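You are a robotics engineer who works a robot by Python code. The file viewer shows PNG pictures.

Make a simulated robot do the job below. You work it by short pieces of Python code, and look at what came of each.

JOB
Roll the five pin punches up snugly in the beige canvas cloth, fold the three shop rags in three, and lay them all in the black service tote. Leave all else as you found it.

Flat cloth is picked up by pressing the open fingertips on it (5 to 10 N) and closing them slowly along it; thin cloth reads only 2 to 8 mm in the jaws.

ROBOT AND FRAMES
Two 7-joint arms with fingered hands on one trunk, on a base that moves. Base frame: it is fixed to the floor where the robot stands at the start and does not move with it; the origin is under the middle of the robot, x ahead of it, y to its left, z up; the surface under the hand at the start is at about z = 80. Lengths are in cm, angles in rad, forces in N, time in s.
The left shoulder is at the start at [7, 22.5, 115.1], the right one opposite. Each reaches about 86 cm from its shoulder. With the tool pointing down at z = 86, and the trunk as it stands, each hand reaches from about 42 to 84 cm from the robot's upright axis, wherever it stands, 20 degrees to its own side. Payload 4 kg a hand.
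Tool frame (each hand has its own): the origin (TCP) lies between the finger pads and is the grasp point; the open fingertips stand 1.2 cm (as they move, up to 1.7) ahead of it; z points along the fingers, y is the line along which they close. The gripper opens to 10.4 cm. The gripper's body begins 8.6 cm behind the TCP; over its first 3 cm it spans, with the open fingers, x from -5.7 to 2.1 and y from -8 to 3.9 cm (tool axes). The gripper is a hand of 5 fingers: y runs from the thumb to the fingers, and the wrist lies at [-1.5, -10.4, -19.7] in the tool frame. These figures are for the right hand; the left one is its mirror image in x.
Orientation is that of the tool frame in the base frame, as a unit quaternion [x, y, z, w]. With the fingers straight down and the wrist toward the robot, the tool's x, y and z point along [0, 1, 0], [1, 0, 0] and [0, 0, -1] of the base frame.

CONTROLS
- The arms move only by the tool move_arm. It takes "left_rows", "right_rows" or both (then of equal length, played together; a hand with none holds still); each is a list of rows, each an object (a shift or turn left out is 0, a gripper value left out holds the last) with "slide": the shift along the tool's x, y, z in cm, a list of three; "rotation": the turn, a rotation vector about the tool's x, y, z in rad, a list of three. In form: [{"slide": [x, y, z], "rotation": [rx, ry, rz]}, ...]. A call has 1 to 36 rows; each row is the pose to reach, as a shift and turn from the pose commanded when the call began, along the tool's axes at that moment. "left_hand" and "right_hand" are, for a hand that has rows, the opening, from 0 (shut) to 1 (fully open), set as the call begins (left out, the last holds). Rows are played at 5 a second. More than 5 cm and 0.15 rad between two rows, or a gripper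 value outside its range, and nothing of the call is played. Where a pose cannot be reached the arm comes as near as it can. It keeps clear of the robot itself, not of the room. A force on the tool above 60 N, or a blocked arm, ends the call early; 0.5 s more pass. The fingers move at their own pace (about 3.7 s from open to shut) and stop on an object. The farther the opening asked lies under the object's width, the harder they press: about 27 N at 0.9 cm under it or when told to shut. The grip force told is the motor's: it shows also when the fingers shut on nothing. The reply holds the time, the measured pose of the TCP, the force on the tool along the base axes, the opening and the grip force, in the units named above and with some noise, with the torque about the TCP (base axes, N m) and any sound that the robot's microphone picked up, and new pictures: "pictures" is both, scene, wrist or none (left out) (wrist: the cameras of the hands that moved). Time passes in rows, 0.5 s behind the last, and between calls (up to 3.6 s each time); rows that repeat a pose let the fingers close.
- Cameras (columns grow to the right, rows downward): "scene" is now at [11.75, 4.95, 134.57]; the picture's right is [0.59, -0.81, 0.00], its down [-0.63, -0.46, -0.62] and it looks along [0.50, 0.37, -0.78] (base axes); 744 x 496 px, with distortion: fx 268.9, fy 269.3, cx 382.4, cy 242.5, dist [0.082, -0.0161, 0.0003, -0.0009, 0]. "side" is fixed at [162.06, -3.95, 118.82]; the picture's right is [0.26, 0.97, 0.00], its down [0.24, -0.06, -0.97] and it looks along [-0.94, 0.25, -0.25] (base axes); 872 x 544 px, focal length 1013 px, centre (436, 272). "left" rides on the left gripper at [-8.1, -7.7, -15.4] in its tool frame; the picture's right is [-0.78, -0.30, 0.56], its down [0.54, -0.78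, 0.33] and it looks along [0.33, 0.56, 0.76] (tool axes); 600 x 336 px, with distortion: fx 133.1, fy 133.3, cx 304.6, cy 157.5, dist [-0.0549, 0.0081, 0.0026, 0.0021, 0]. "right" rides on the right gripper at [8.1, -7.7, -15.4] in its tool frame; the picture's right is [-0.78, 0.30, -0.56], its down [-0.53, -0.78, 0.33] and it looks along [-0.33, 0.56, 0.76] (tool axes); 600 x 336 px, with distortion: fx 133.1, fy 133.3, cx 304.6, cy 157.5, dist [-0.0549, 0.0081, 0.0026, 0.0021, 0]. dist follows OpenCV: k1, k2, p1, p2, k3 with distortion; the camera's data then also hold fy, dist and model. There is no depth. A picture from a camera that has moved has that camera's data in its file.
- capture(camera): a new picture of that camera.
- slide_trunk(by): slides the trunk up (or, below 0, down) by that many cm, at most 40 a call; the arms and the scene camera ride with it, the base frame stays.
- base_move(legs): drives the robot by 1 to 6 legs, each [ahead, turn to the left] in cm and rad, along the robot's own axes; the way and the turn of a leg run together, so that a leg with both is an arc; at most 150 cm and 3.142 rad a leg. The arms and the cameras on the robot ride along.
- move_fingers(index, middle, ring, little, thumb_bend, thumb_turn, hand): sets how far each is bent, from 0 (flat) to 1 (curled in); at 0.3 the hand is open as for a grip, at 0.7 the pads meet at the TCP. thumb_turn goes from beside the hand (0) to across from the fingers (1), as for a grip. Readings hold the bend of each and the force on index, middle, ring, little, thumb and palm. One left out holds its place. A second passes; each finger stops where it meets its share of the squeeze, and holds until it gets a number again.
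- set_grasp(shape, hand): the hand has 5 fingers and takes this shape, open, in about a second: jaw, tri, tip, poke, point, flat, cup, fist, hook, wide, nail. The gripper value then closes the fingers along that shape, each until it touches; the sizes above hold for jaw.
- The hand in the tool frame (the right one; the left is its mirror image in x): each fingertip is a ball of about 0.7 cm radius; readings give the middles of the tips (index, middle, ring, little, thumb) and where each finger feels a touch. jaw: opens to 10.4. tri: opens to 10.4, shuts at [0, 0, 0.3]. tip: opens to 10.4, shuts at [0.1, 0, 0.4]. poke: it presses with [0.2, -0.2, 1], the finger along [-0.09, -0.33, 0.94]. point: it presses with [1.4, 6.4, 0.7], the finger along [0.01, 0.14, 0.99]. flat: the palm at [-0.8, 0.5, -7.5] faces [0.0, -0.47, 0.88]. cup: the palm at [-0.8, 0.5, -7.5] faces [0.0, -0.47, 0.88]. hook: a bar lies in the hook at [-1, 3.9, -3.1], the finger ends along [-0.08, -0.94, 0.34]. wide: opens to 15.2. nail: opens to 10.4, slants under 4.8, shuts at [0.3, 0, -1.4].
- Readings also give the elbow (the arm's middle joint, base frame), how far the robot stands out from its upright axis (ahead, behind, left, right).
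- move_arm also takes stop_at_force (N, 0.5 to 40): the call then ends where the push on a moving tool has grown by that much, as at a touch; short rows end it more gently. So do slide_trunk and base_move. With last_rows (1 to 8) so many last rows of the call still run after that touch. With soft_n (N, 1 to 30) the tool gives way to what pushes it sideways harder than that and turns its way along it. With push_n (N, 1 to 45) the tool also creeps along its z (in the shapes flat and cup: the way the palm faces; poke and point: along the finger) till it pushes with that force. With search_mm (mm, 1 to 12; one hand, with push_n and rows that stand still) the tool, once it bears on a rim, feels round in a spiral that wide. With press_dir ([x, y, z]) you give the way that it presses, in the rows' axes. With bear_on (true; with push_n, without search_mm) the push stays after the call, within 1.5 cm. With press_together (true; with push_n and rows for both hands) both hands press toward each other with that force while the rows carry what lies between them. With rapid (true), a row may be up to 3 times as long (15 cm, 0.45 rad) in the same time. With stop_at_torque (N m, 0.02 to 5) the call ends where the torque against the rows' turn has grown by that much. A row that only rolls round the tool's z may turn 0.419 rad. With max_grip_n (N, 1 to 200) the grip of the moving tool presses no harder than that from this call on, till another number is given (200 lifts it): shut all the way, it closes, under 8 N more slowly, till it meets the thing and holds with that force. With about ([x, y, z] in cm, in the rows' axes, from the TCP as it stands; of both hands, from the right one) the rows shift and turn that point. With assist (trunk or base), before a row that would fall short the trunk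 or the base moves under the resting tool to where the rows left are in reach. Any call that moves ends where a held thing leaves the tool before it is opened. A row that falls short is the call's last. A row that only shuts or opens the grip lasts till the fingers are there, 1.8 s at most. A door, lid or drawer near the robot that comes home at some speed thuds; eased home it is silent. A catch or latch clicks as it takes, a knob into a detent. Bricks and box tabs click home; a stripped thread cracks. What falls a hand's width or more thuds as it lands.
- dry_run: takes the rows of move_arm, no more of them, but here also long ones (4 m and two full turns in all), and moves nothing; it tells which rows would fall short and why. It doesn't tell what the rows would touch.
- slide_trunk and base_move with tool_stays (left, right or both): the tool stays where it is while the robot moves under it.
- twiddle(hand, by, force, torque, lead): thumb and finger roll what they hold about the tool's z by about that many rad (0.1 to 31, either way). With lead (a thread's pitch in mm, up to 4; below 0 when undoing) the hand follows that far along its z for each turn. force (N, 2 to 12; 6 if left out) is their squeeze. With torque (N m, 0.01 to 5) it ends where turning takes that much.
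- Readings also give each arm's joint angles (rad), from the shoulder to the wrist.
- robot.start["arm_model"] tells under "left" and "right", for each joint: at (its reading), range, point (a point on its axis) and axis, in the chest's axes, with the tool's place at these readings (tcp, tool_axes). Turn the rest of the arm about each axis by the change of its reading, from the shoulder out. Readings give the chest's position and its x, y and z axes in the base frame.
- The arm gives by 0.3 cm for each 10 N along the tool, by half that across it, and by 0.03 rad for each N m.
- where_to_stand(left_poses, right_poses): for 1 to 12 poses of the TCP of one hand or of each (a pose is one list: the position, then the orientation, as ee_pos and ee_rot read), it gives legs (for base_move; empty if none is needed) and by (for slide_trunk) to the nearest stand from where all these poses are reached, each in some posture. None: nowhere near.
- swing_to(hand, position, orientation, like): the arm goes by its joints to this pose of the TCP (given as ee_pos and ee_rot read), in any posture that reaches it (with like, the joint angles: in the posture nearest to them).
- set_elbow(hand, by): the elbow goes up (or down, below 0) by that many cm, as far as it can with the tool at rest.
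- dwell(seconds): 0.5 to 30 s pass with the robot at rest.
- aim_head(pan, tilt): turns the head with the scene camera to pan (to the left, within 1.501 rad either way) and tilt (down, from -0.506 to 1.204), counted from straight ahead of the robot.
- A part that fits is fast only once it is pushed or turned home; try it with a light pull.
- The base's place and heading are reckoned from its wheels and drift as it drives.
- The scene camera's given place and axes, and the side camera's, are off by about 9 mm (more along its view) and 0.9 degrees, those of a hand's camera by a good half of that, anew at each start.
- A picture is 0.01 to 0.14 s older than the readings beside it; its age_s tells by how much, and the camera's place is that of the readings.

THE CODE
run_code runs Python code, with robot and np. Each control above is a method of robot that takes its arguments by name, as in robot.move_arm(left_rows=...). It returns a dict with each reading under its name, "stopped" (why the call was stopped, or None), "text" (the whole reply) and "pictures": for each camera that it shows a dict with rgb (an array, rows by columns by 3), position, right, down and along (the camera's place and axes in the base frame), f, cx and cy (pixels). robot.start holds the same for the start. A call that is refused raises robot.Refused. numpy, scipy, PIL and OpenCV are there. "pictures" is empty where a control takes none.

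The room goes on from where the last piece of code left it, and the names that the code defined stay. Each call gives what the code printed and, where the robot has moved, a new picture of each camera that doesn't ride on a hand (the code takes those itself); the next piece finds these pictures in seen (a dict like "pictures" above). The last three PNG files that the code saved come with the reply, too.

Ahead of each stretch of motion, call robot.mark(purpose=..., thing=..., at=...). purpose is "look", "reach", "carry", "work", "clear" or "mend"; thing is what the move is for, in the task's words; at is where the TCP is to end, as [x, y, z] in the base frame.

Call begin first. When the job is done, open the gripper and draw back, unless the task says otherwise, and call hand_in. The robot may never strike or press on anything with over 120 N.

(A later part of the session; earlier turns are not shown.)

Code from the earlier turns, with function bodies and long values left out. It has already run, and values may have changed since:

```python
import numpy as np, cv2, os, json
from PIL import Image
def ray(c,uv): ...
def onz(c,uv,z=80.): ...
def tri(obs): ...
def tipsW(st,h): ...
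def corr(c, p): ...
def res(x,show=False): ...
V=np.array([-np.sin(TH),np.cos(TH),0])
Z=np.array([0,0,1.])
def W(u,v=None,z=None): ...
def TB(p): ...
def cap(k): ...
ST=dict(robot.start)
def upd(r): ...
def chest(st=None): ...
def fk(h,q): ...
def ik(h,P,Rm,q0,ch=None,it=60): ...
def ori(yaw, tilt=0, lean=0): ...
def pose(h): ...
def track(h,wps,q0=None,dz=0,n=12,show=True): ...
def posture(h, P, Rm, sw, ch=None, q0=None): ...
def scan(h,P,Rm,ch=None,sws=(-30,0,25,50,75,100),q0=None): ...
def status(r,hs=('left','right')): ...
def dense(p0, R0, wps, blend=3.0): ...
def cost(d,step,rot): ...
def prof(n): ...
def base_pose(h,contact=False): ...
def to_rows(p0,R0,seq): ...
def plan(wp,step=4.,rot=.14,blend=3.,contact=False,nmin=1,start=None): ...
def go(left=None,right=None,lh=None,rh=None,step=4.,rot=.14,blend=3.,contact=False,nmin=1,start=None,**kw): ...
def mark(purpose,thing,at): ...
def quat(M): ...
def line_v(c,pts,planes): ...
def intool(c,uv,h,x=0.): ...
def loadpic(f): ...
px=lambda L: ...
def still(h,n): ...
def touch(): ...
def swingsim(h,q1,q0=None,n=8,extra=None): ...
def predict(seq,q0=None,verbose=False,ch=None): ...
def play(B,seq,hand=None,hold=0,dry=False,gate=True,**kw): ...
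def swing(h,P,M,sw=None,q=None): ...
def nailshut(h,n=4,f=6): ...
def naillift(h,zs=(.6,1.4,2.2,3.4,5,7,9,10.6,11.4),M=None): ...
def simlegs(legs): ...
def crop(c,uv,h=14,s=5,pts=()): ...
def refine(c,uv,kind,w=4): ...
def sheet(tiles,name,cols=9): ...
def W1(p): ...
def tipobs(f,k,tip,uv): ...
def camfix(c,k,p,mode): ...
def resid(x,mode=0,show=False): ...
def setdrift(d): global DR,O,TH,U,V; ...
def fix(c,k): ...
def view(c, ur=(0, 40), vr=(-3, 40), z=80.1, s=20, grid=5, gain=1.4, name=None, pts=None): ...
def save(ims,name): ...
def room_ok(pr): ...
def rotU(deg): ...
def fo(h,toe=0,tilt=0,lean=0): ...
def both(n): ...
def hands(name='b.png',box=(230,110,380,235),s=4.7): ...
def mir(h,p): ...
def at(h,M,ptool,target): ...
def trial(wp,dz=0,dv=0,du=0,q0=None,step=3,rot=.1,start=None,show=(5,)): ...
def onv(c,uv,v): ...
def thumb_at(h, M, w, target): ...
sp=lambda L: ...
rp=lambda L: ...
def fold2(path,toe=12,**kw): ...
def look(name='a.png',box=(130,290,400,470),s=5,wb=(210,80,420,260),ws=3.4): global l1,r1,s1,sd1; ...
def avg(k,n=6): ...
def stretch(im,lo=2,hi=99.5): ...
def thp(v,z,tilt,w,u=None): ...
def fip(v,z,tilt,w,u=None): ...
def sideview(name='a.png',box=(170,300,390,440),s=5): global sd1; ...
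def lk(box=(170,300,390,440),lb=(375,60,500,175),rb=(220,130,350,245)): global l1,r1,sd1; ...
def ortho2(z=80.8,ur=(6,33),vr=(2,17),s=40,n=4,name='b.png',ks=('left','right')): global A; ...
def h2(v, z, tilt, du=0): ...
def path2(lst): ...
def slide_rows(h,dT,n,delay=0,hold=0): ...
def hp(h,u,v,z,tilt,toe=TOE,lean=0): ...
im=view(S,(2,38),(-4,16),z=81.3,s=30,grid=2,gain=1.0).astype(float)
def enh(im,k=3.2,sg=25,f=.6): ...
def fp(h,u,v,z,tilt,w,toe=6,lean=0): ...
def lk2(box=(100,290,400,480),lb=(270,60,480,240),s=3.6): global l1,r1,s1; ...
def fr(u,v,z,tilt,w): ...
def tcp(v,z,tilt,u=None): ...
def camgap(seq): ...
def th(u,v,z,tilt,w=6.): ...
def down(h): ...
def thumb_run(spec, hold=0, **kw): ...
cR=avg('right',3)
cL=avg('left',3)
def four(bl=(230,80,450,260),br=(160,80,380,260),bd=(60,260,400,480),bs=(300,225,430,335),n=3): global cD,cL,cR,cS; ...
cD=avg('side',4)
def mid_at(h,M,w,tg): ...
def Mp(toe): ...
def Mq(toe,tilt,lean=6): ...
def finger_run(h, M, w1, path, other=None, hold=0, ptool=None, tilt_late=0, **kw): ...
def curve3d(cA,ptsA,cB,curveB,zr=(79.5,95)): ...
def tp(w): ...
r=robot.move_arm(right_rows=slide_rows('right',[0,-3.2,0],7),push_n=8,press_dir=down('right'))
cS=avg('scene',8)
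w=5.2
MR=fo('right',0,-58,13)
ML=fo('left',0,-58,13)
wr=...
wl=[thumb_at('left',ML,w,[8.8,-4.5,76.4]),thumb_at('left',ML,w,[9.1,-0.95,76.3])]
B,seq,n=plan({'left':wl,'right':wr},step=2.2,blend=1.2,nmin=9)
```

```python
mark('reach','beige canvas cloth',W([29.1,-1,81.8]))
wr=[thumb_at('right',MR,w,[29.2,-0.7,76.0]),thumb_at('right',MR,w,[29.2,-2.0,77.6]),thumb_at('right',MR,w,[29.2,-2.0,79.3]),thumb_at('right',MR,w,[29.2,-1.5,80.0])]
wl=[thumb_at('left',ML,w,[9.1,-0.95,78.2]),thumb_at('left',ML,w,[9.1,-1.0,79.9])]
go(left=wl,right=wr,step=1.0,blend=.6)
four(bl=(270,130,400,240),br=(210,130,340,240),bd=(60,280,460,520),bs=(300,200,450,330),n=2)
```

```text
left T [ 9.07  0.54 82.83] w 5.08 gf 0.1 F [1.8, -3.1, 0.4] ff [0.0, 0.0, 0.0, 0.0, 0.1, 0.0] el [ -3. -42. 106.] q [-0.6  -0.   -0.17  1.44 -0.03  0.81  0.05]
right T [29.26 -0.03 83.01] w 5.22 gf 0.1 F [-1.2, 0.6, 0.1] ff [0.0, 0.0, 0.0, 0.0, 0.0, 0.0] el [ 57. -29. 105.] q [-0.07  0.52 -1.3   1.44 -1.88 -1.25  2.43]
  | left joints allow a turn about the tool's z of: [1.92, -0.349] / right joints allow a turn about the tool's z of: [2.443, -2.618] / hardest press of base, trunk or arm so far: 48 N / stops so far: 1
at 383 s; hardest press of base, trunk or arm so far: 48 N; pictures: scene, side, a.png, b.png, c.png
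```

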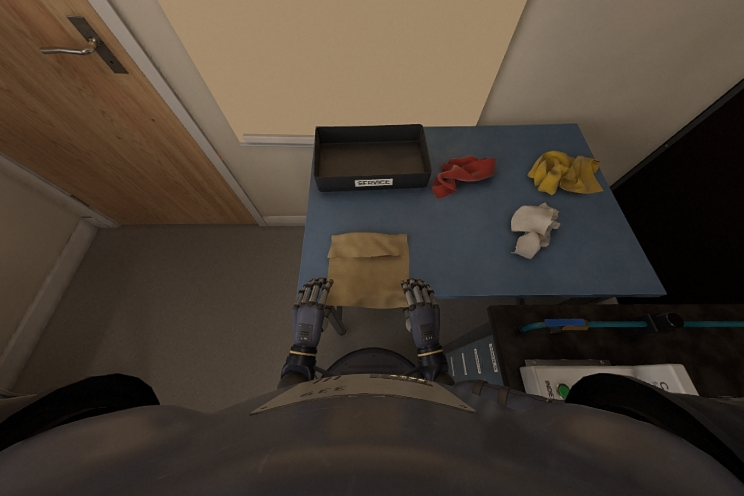

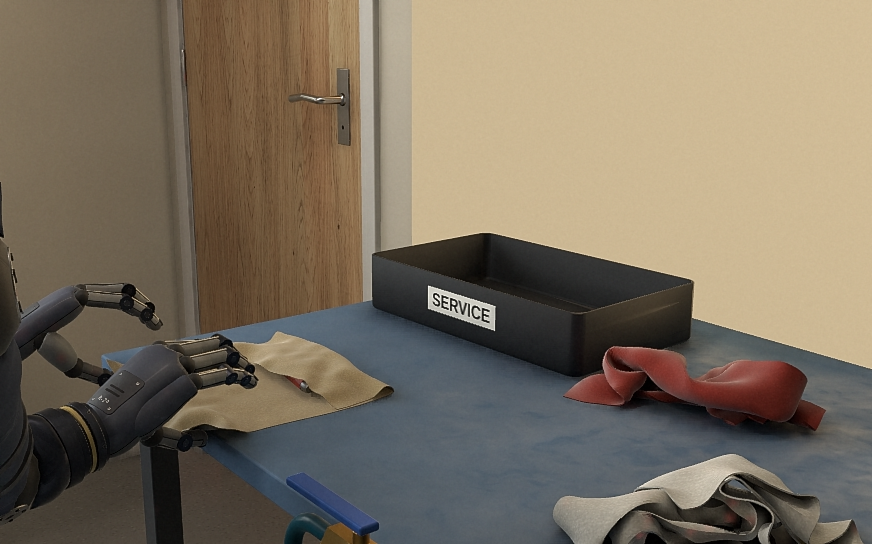

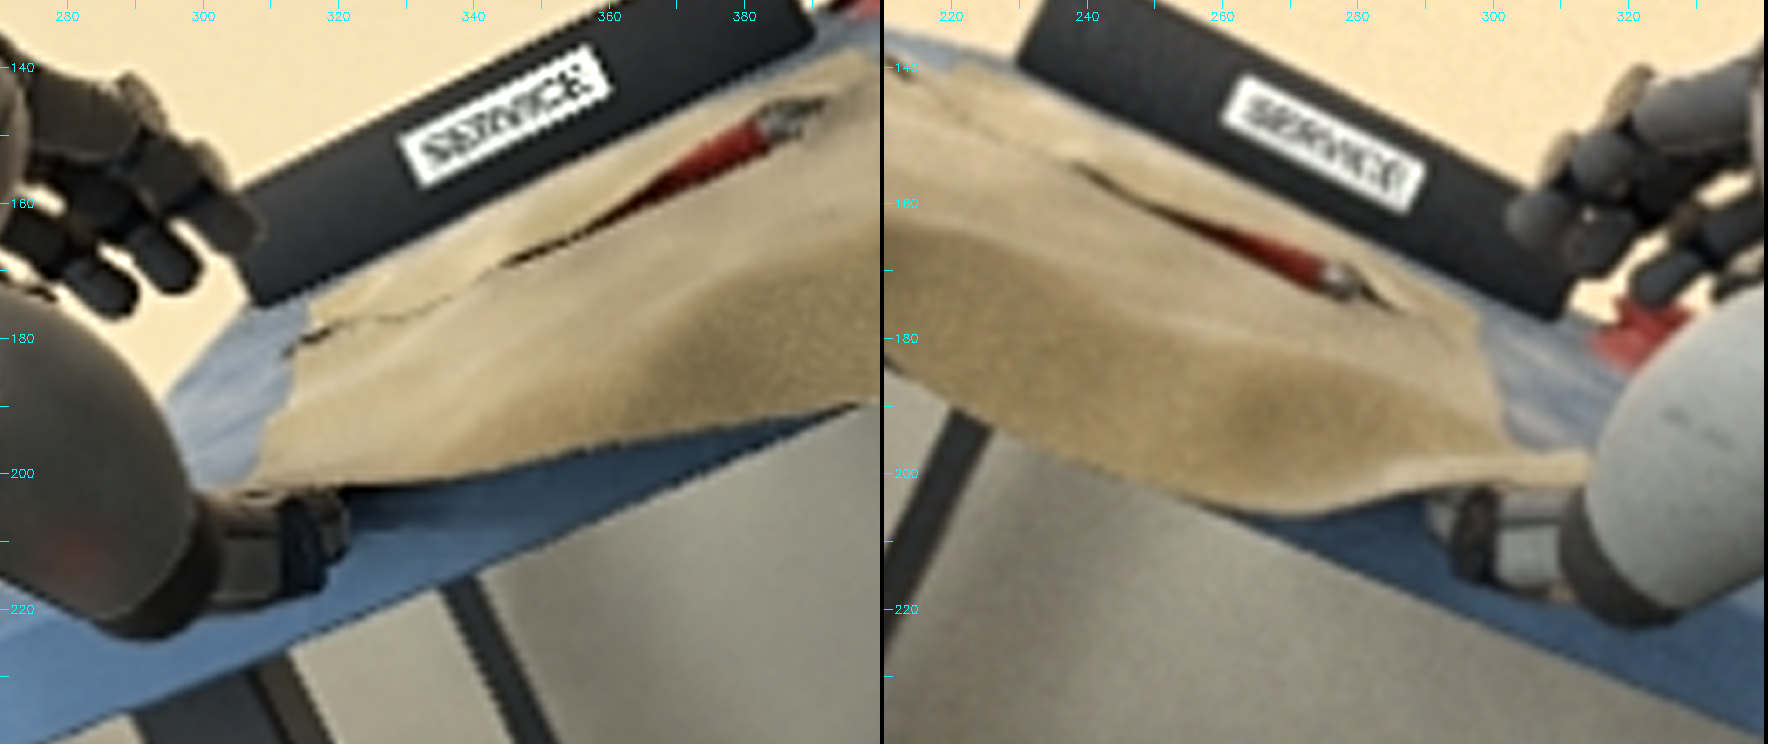

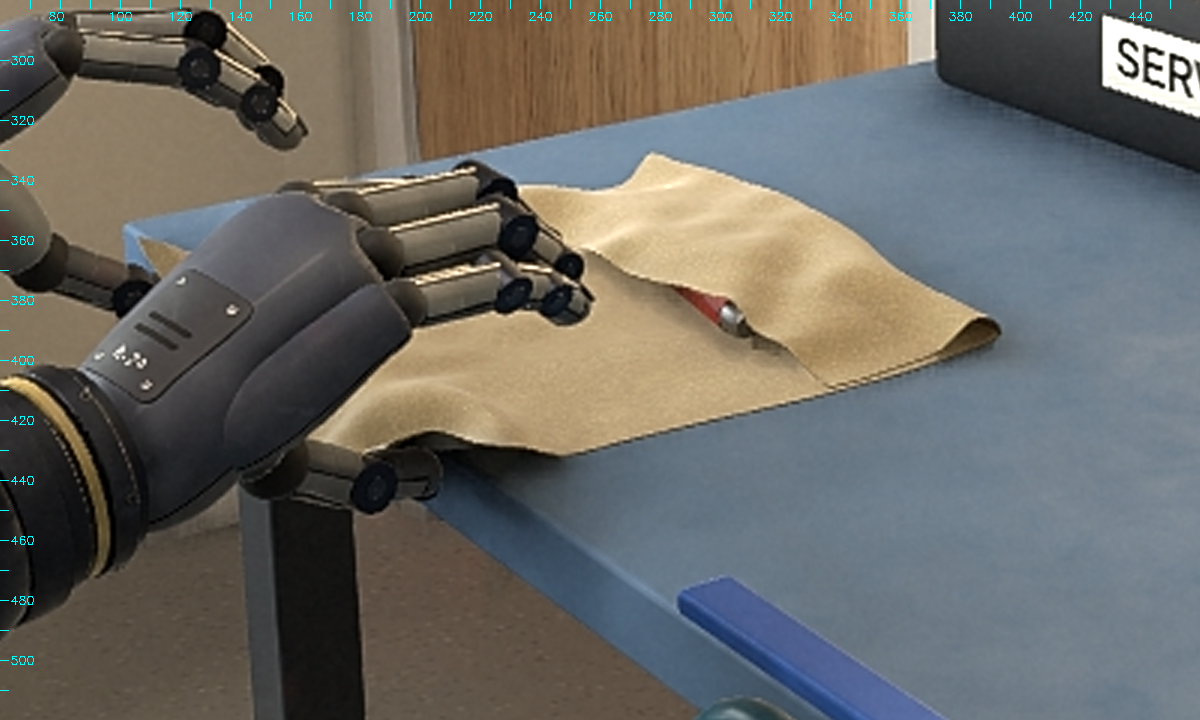

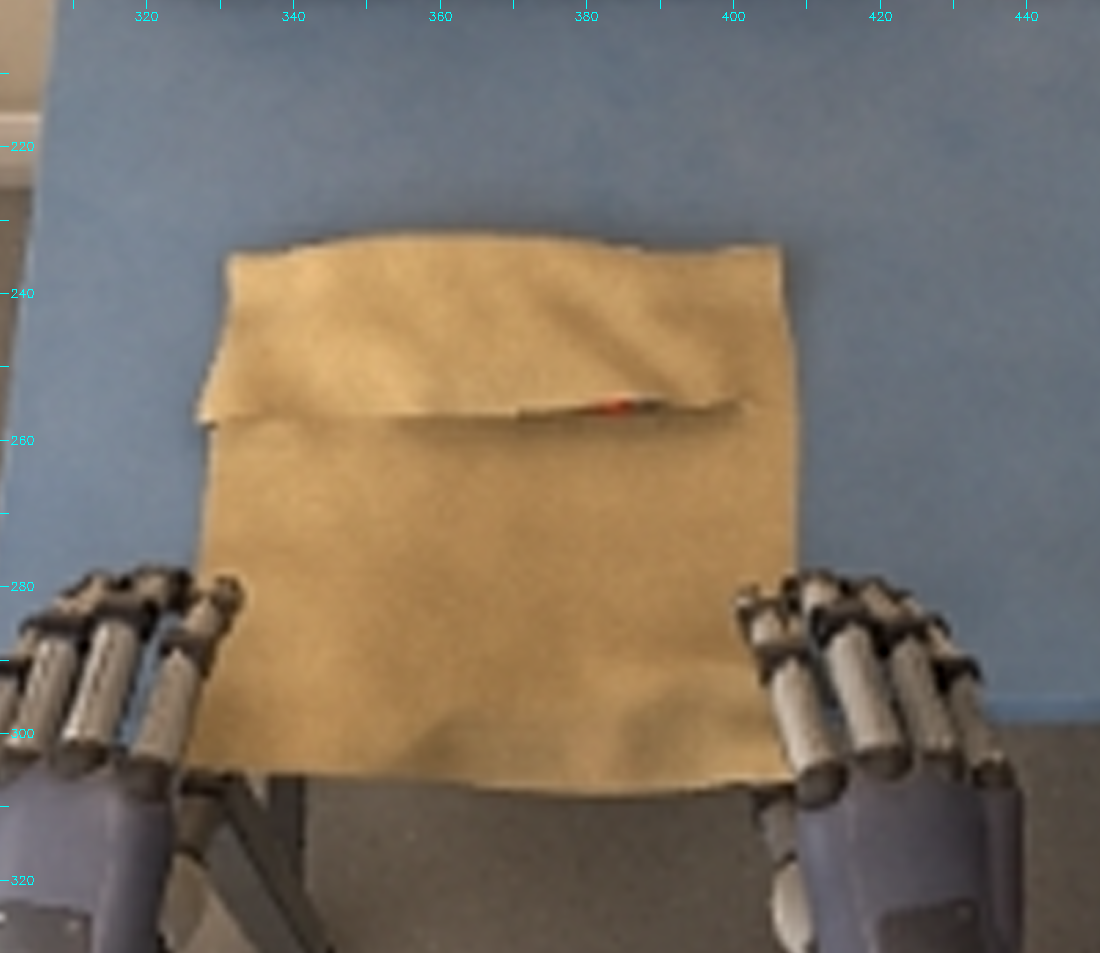

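```python
thumb_run({'left':(ML,0,[(.8,9.1,-.85,80.7),(1.8,9.1,-.6,81.05)]),'right':(MR,0,[(.8,29.2,-1.5,80.7),(1.8,29.2,-1.5,81.05)])},hold=2,max_grip_n=22)
wl=[hp('left',9.1,1.5,87,-48,0,14),hp('left',9.2,7,92,-30,0,15),hp('left',9.3,15.5,93.6,-10,0,16)]
wr=[hp('right',29.2,0.8,86.5,-48,0,14),hp('right',29.2,6.2,91.3,-30,0,15),hp('right',29.2,14.8,93.2,-10,0,16)]
B,seq,n=plan({'left':wl,'right':wr},step=2.4,blend=3); print(n,camgap(seq).round(1))
print([(round(float(np.linalg.norm((TB(a[0])-[0,14,80.1])[1:])),1),round(float(np.linalg.norm((TB(b[0])-[0,12.5,80.1])[1:])),1)) for a,b in zip(seq['left'],seq['right'])])
mark('work','beige canvas cloth',wr[-1][0])
play(B,seq)
four(bl=(270,130,500,336),br=(110,130,340,336),bd=(160,200,460,450),bs=(300,180,450,310))
```

```text
left T [ 9.07 -0.52 81.84] w 0.0 gf 5.1 F [3.4, -3.1, 2.6] ff [0.0, 0.0, 0.0, 0.0, 1.8, 0.1] el [ -3. -42. 106.] q [-0.6  -0.   -0.17  1.4  -0.03  0.86  0.04]
right T [29.27 -1.32 81.85] w 0.0 gf 22.4 F [-1.4, 2.6, 1.9] ff [0.0, 0.0, 0.0, 0.1, 0.0, 0.0] el [ 57. -29. 104.] q [-0.09  0.5  -1.32  1.38 -1.91 -1.29  2.46]
  | left joints allow a turn about the tool's z of: [1.92, -0.349] / right joints allow a turn about the tool's z of: [1.222, -2.618] / hardest press of base, trunk or arm so far: 48 N / stops so far: 1
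11 [11.4 11.7 11.8 12.  12.2 12.3 12.4 12.6 12.7 12.8 12.8]
[(14.3, 13.6), (14.1, 13.3), (14.0, 13.0), (13.7, 12.7), (13.5, 12.6), (13.5, 12.6), (13.3, 12.4), (13.0, 12.3), (13.1, 12.6), (13.4, 13.0), (13.6, 13.3)]
left T [ 9.31 15.56 93.64] w 0.0 gf 9.7 F [0.5, -0.1, 1.2] ff [0.0, 0.0, 0.0, 0.0, 0.0, 0.1] el [ -9. -26. 102.] q [-0.07  0.2  -0.28  2.04  0.1  -1.05  0.46]
right T [29.19 14.82 93.18] w 0.0 gf 21.5 F [-1.2, -1.0, -0.7] ff [0.1, 0.0, 0.1, 0.0, 0.0, 0.0] el [ 63. -15. 111.] q [ 0.46  0.7  -1.09  2.    0.04 -1.    1.34]
  | left joints allow a turn about the tool's z of: [4.189, -0.524] / right joints allow a turn about the tool's z of: [1.396, -5.934] / hardest press of base, trunk or arm so far: 48 N / stops so far: 1
at 389 s; hardest press of base, trunk or arm so far: 48 N; pictures: scene, side, a.png, b.png, c.png
```

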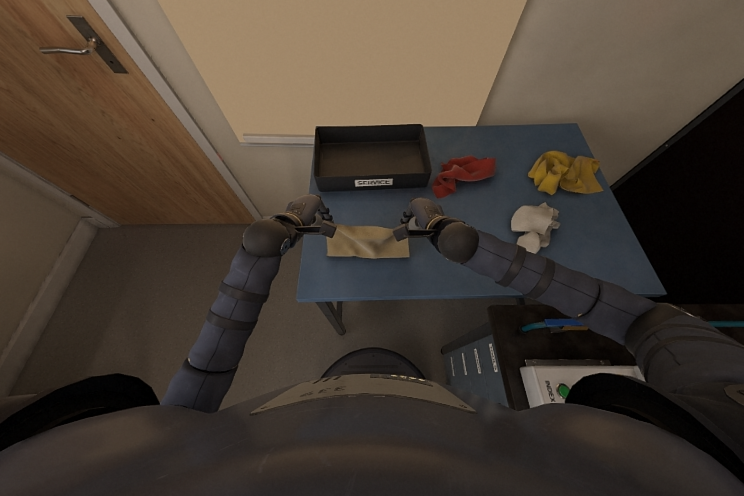

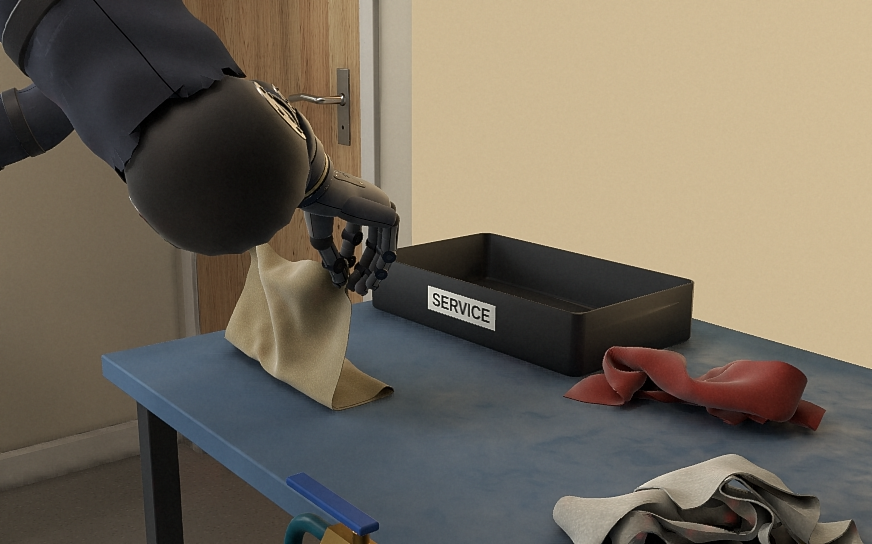

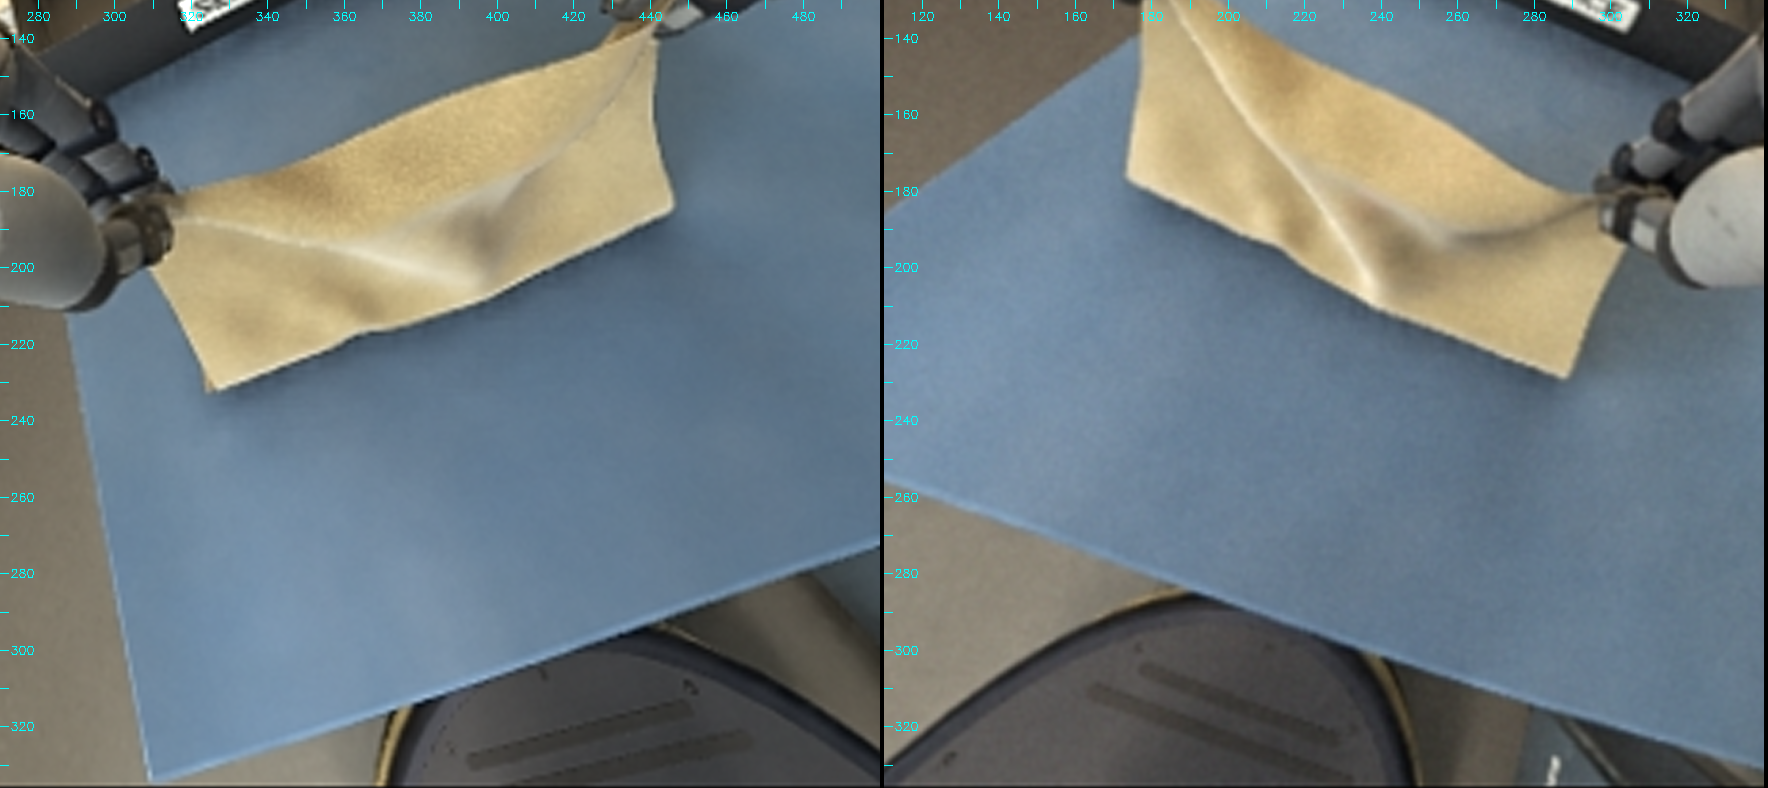

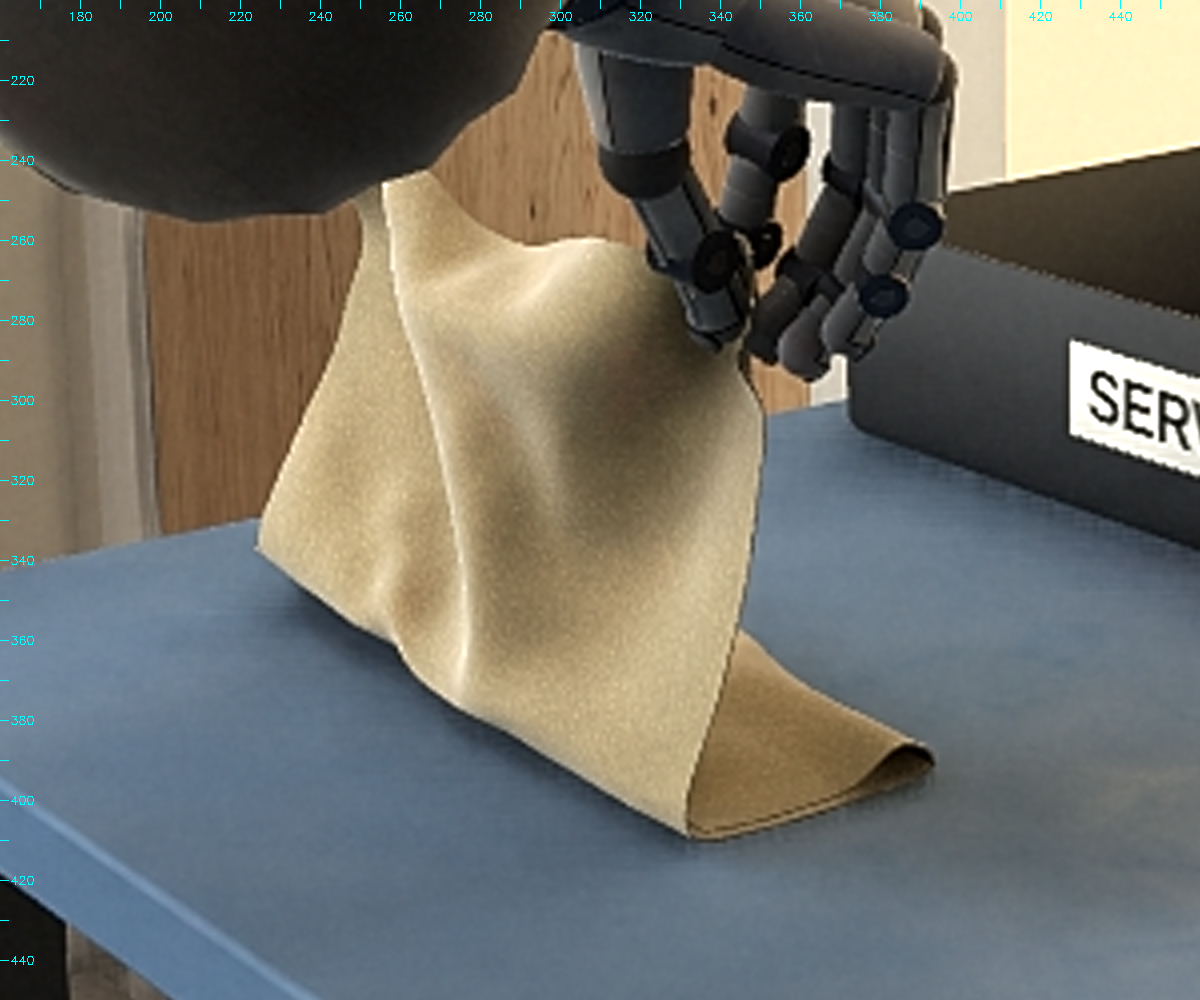

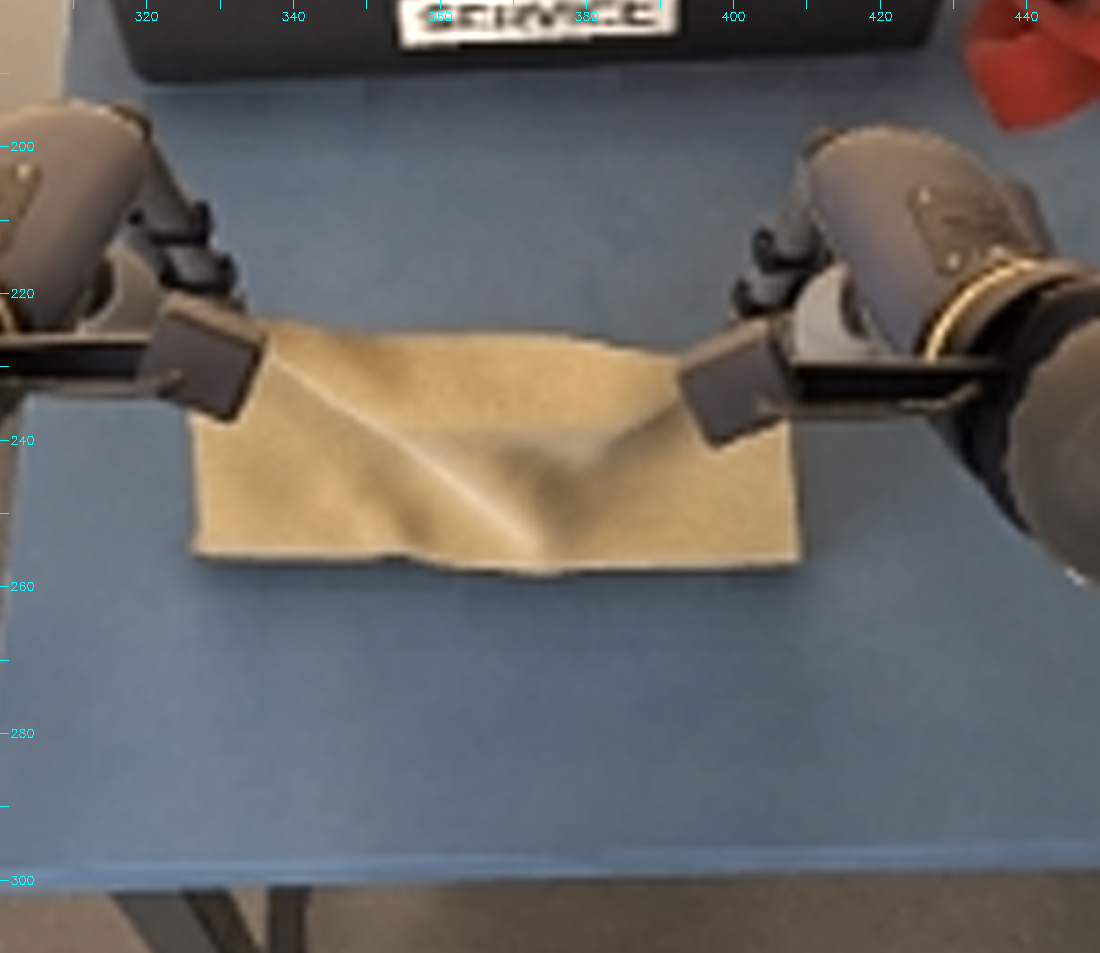

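```python
wl=[hp('left',9.2,22.2,93.8,-2,0,16),hp('left',9.1,27.0,88.9,4,0,16),hp('left',9.1,28.6,82.6,8,0,16)]
wr=[hp('right',29.3,22.5,94.2,-2,0,16),hp('right',29.4,27.5,89.2,4,0,16),hp('right',29.4,29.1,82.6,8,0,16)]
B,seq,n=plan({'left':wl,'right':wr},step=2.0,blend=2); print(n,camgap(seq).round(1))
play(B,seq,dry=True)
mark('work','beige canvas cloth',wr[-1][0])
play(B,seq)
four(bl=(270,130,500,336),br=(110,130,340,336),bd=(220,280,500,430),bs=(300,180,450,290))
```

```text
12 [13.  13.  13.  13.  13.1 13.1 13.2 13.2 13.2 13.2 13.2 13.2]
 pred left n 12 err 0.0 margin 0.50 q [ 0.45  0.1  -0.28  1.12  0.33 -0.98  0.31] elbow end [ -5.  -9. 105.] min [ -8. -24. 102.] max [ -5.  -9. 105.]
 pred right n 12 err 0.0 margin 0.54 q [ 0.8   0.32 -1.16  1.01  0.74 -0.73  0.8 ] elbow end [ 52.  -4. 112.] min [ 52. -14. 111.] max [ 62.  -4. 113.]
 dry: None | every row is in reach
left T [ 9.07 28.57 82.56] w 0.0 gf 9.6 F [-0.4, -0.4, 2.4] ff [0.1, 0.0, 0.0, 0.0, 0.0, 0.0] el [ -8.  -8. 106.] q [ 0.49  0.2  -0.47  1.12  0.43 -0.95  0.44]
right T [29.38 29.18 82.57] w 0.0 gf 21.6 F [-0.5, -1.0, 1.7] ff [0.0, 0.1, 0.1, 0.0, 0.1, 0.0] el [ 52.  -4. 112.] q [ 0.79  0.31 -1.13  1.    0.73 -0.74  0.77]
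  | left joints allow a turn about the tool's z of: [1.047, -1.396] / right joints allow a turn about the tool's z of: [1.222, -0.349] / hardest press of base, trunk or arm so far: 48 N / stops so far: 1
at 391 s; hardest press of base, trunk or arm so far: 48 N; pictures: scene, side, a.png, b.png, c.png
```

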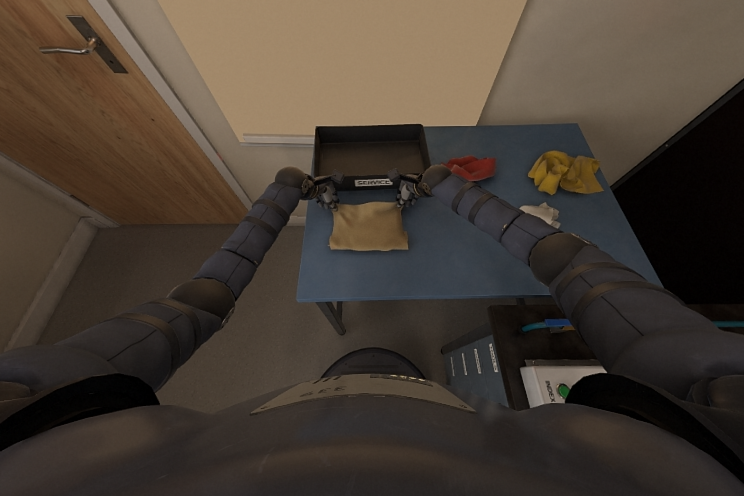

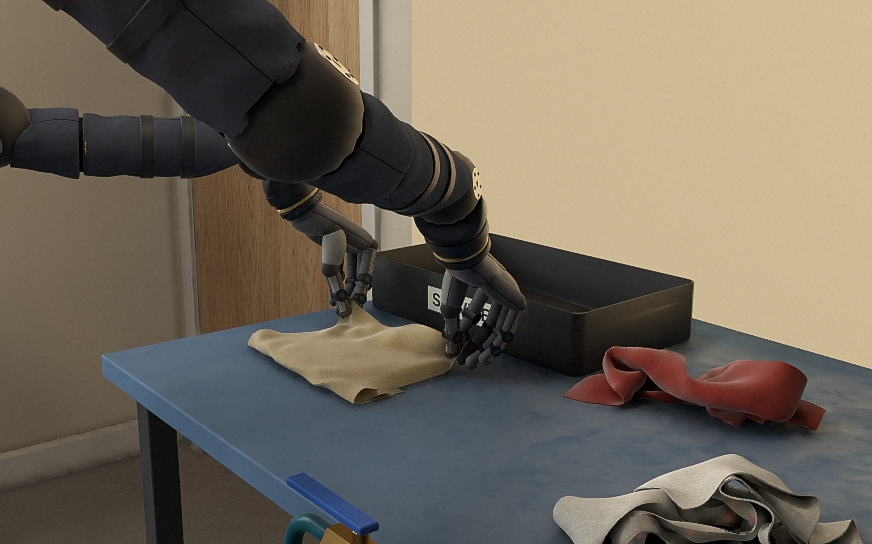

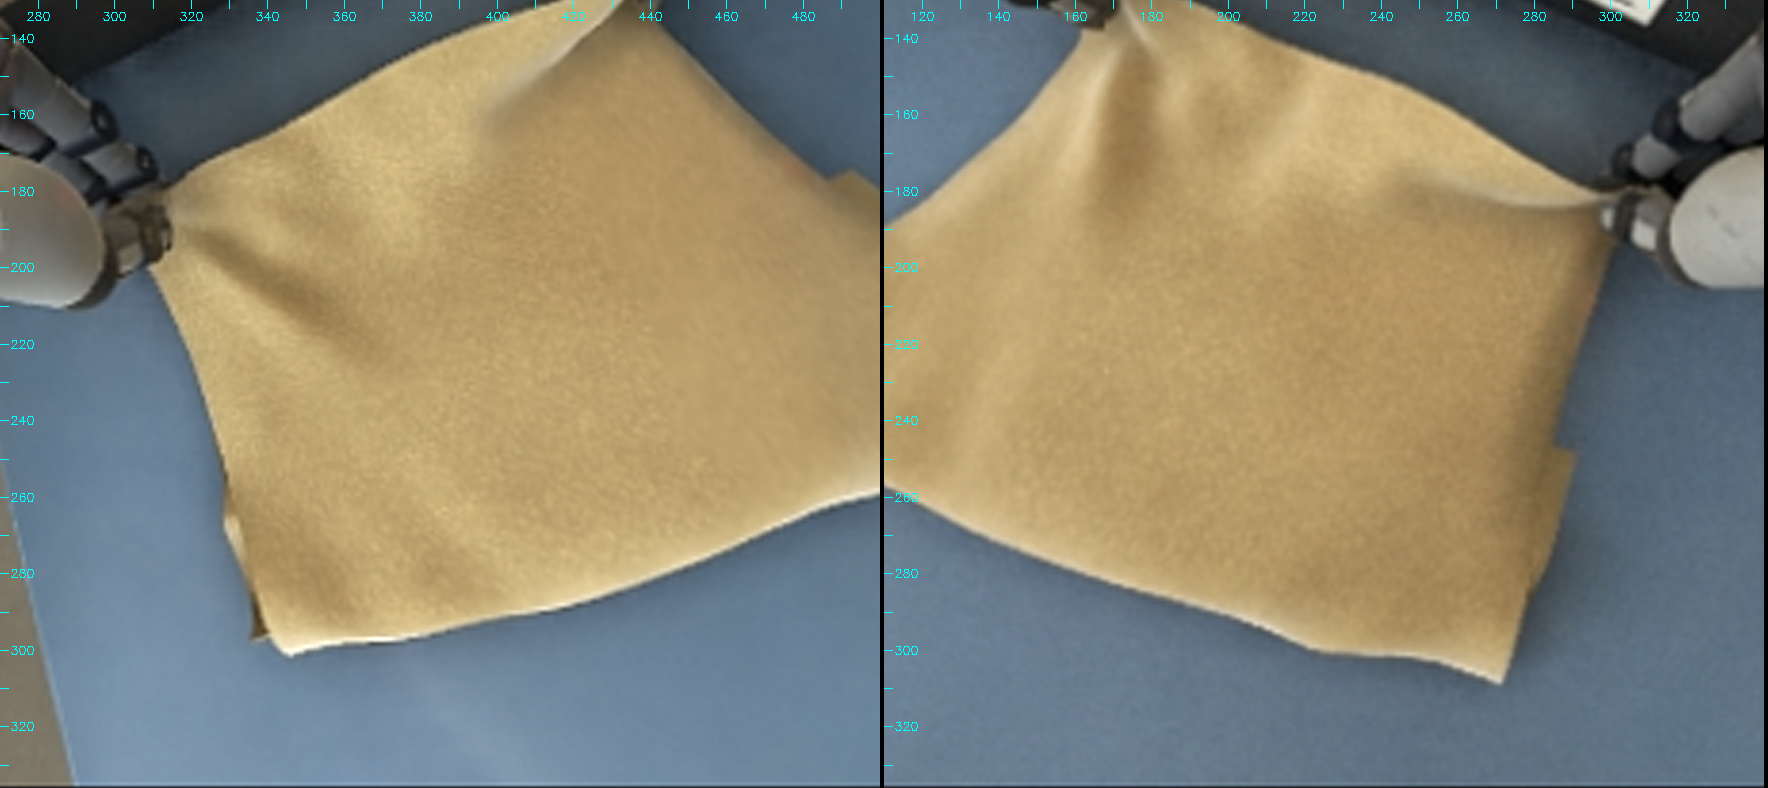

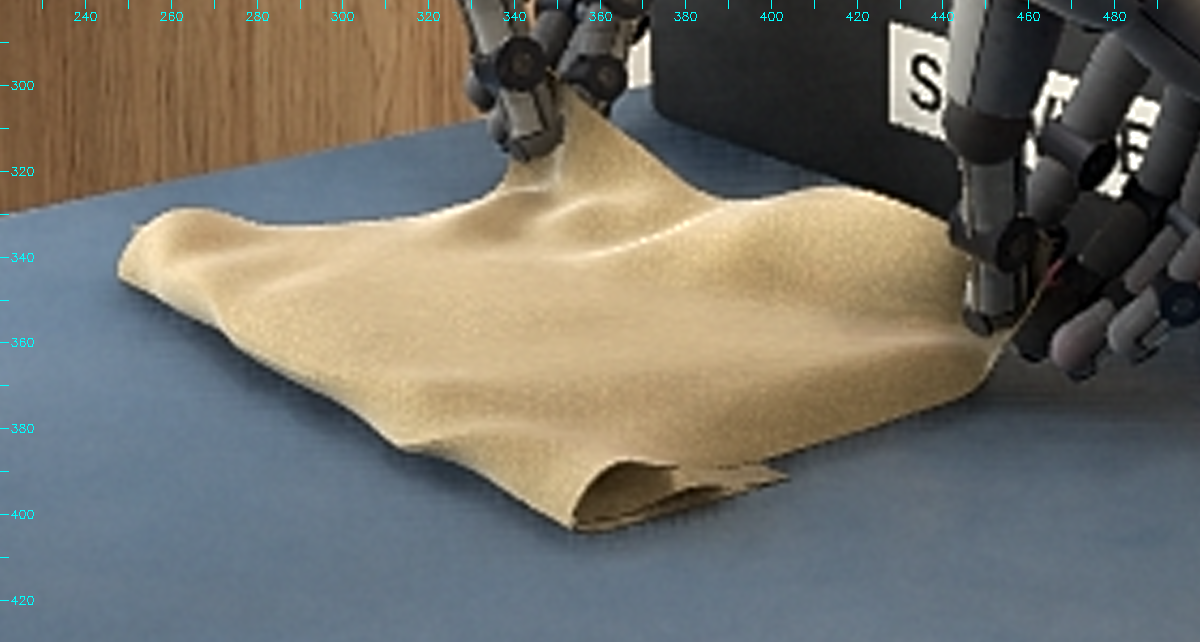

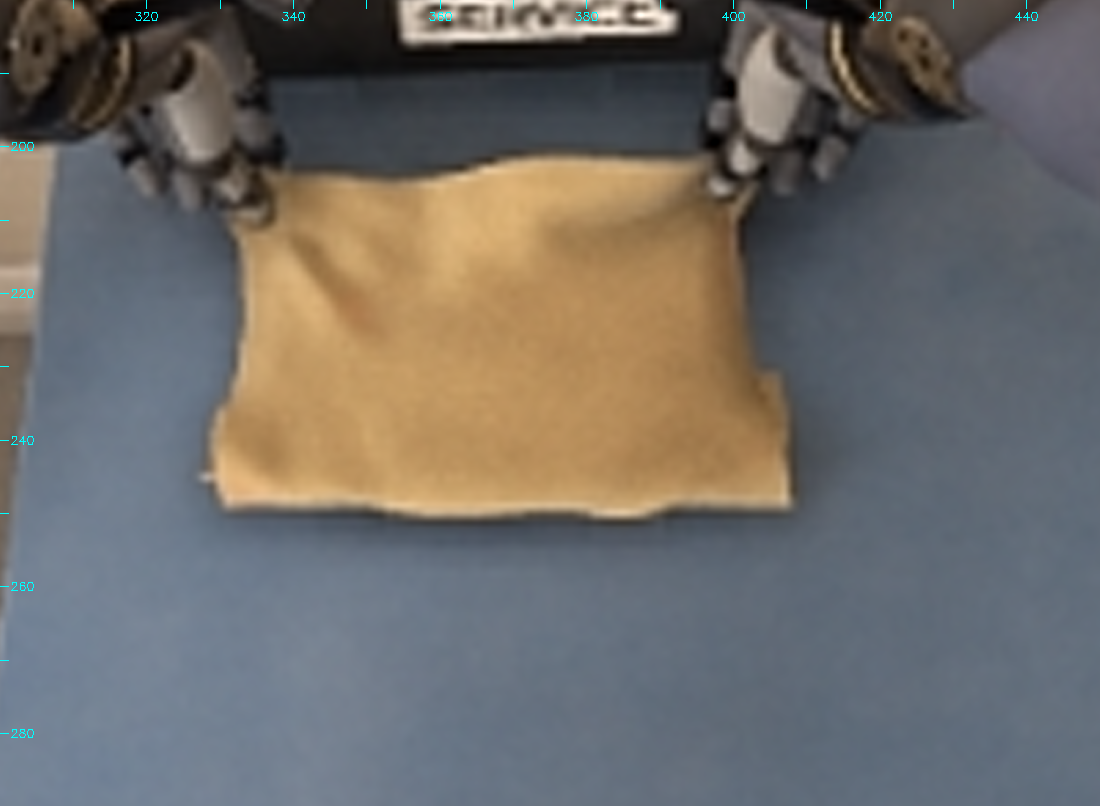

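```python
status()
import inspect
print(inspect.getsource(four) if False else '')
cS=cap('scene'); cD=cap('side'); cL=cap('left'); cR=cap('right')
from PIL import Image
Image.fromarray(cS['rgb']).resize((1488,992),Image.LANCZOS).save('a.png')
Image.fromarray(cD['rgb']).resize((1308,816),Image.LANCZOS).save('b.png')
im=np.vstack([cL['rgb'],cR['rgb']])
Image.fromarray(im).resize((1200,1344),Image.LANCZOS).save('c.png')
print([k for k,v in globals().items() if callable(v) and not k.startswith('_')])
```

```text
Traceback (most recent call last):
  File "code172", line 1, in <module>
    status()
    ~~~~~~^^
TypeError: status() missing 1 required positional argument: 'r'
at 391 s; hardest press of base, trunk or arm so far: 48 N; pictures: none, as the robot has not moved
```

```python
import inspect
cS=cap('scene'); cD=cap('side'); cL=cap('left'); cR=cap('right')
from PIL import Image
Image.fromarray(cS['rgb']).resize((1488,992),Image.LANCZOS).save('a.png')
Image.fromarray(cD['rgb']).resize((1308,816),Image.LANCZOS).save('b.png')
im=np.vstack([cL['rgb'],cR['rgb']])
Image.fromarray(im).resize((1200,1344),Image.LANCZOS).save('c.png')
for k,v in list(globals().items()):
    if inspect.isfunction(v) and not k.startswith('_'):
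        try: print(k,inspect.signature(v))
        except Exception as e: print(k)
```

```text
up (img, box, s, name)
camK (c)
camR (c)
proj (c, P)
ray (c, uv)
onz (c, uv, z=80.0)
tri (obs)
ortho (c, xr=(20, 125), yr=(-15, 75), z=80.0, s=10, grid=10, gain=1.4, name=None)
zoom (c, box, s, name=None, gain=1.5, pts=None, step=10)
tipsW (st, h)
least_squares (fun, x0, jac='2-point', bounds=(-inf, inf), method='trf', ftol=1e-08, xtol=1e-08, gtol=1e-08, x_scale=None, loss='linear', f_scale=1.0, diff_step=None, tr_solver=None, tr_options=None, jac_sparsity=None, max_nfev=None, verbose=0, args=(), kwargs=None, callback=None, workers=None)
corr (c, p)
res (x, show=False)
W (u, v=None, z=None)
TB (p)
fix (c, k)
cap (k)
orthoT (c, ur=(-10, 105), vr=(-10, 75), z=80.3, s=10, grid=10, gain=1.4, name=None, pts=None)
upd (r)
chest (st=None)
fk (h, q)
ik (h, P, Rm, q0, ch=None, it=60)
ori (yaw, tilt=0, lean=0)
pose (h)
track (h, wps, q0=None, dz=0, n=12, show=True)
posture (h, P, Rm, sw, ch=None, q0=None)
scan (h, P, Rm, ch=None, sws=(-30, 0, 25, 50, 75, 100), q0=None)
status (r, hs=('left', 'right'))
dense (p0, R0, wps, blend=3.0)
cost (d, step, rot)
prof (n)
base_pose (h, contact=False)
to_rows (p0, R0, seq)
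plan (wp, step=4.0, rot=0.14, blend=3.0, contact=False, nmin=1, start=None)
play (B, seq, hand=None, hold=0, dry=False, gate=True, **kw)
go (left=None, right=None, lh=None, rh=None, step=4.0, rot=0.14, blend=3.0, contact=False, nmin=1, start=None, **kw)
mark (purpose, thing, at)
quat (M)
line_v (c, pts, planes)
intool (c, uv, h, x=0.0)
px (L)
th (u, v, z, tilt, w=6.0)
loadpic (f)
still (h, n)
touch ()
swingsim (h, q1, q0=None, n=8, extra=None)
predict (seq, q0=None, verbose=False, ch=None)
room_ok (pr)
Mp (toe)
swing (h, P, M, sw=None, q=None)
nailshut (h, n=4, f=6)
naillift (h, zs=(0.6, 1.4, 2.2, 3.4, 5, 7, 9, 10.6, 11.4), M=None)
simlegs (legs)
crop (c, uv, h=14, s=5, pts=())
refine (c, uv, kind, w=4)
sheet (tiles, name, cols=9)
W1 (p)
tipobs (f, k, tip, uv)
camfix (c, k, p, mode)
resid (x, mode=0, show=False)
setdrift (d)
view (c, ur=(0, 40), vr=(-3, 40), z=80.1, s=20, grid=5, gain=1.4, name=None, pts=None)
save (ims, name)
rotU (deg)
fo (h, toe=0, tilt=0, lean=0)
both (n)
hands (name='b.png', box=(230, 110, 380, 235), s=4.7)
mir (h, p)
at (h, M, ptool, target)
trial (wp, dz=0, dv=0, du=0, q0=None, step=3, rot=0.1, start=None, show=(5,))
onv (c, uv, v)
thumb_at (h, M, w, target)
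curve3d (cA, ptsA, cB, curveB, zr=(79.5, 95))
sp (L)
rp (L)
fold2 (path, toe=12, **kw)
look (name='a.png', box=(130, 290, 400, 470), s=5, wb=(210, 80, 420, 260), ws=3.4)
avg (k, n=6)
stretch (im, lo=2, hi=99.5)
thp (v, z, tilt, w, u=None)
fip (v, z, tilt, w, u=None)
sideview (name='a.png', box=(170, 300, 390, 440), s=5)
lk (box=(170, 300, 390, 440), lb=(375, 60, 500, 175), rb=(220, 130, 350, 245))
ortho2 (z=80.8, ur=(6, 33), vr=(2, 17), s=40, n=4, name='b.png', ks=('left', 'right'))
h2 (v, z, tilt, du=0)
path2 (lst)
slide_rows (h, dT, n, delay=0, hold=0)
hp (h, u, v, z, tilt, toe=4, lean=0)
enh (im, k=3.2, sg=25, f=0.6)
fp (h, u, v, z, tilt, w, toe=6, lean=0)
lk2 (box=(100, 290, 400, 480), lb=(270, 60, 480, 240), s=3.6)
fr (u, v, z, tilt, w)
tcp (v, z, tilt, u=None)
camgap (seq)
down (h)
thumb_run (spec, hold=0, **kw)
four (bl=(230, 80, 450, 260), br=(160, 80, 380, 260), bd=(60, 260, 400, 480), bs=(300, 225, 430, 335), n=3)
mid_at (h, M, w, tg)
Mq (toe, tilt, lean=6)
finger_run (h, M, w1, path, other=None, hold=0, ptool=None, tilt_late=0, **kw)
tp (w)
at 391 s; hardest press of base, trunk or arm so far: 48 N; pictures: a.png, b.png, c.png
```

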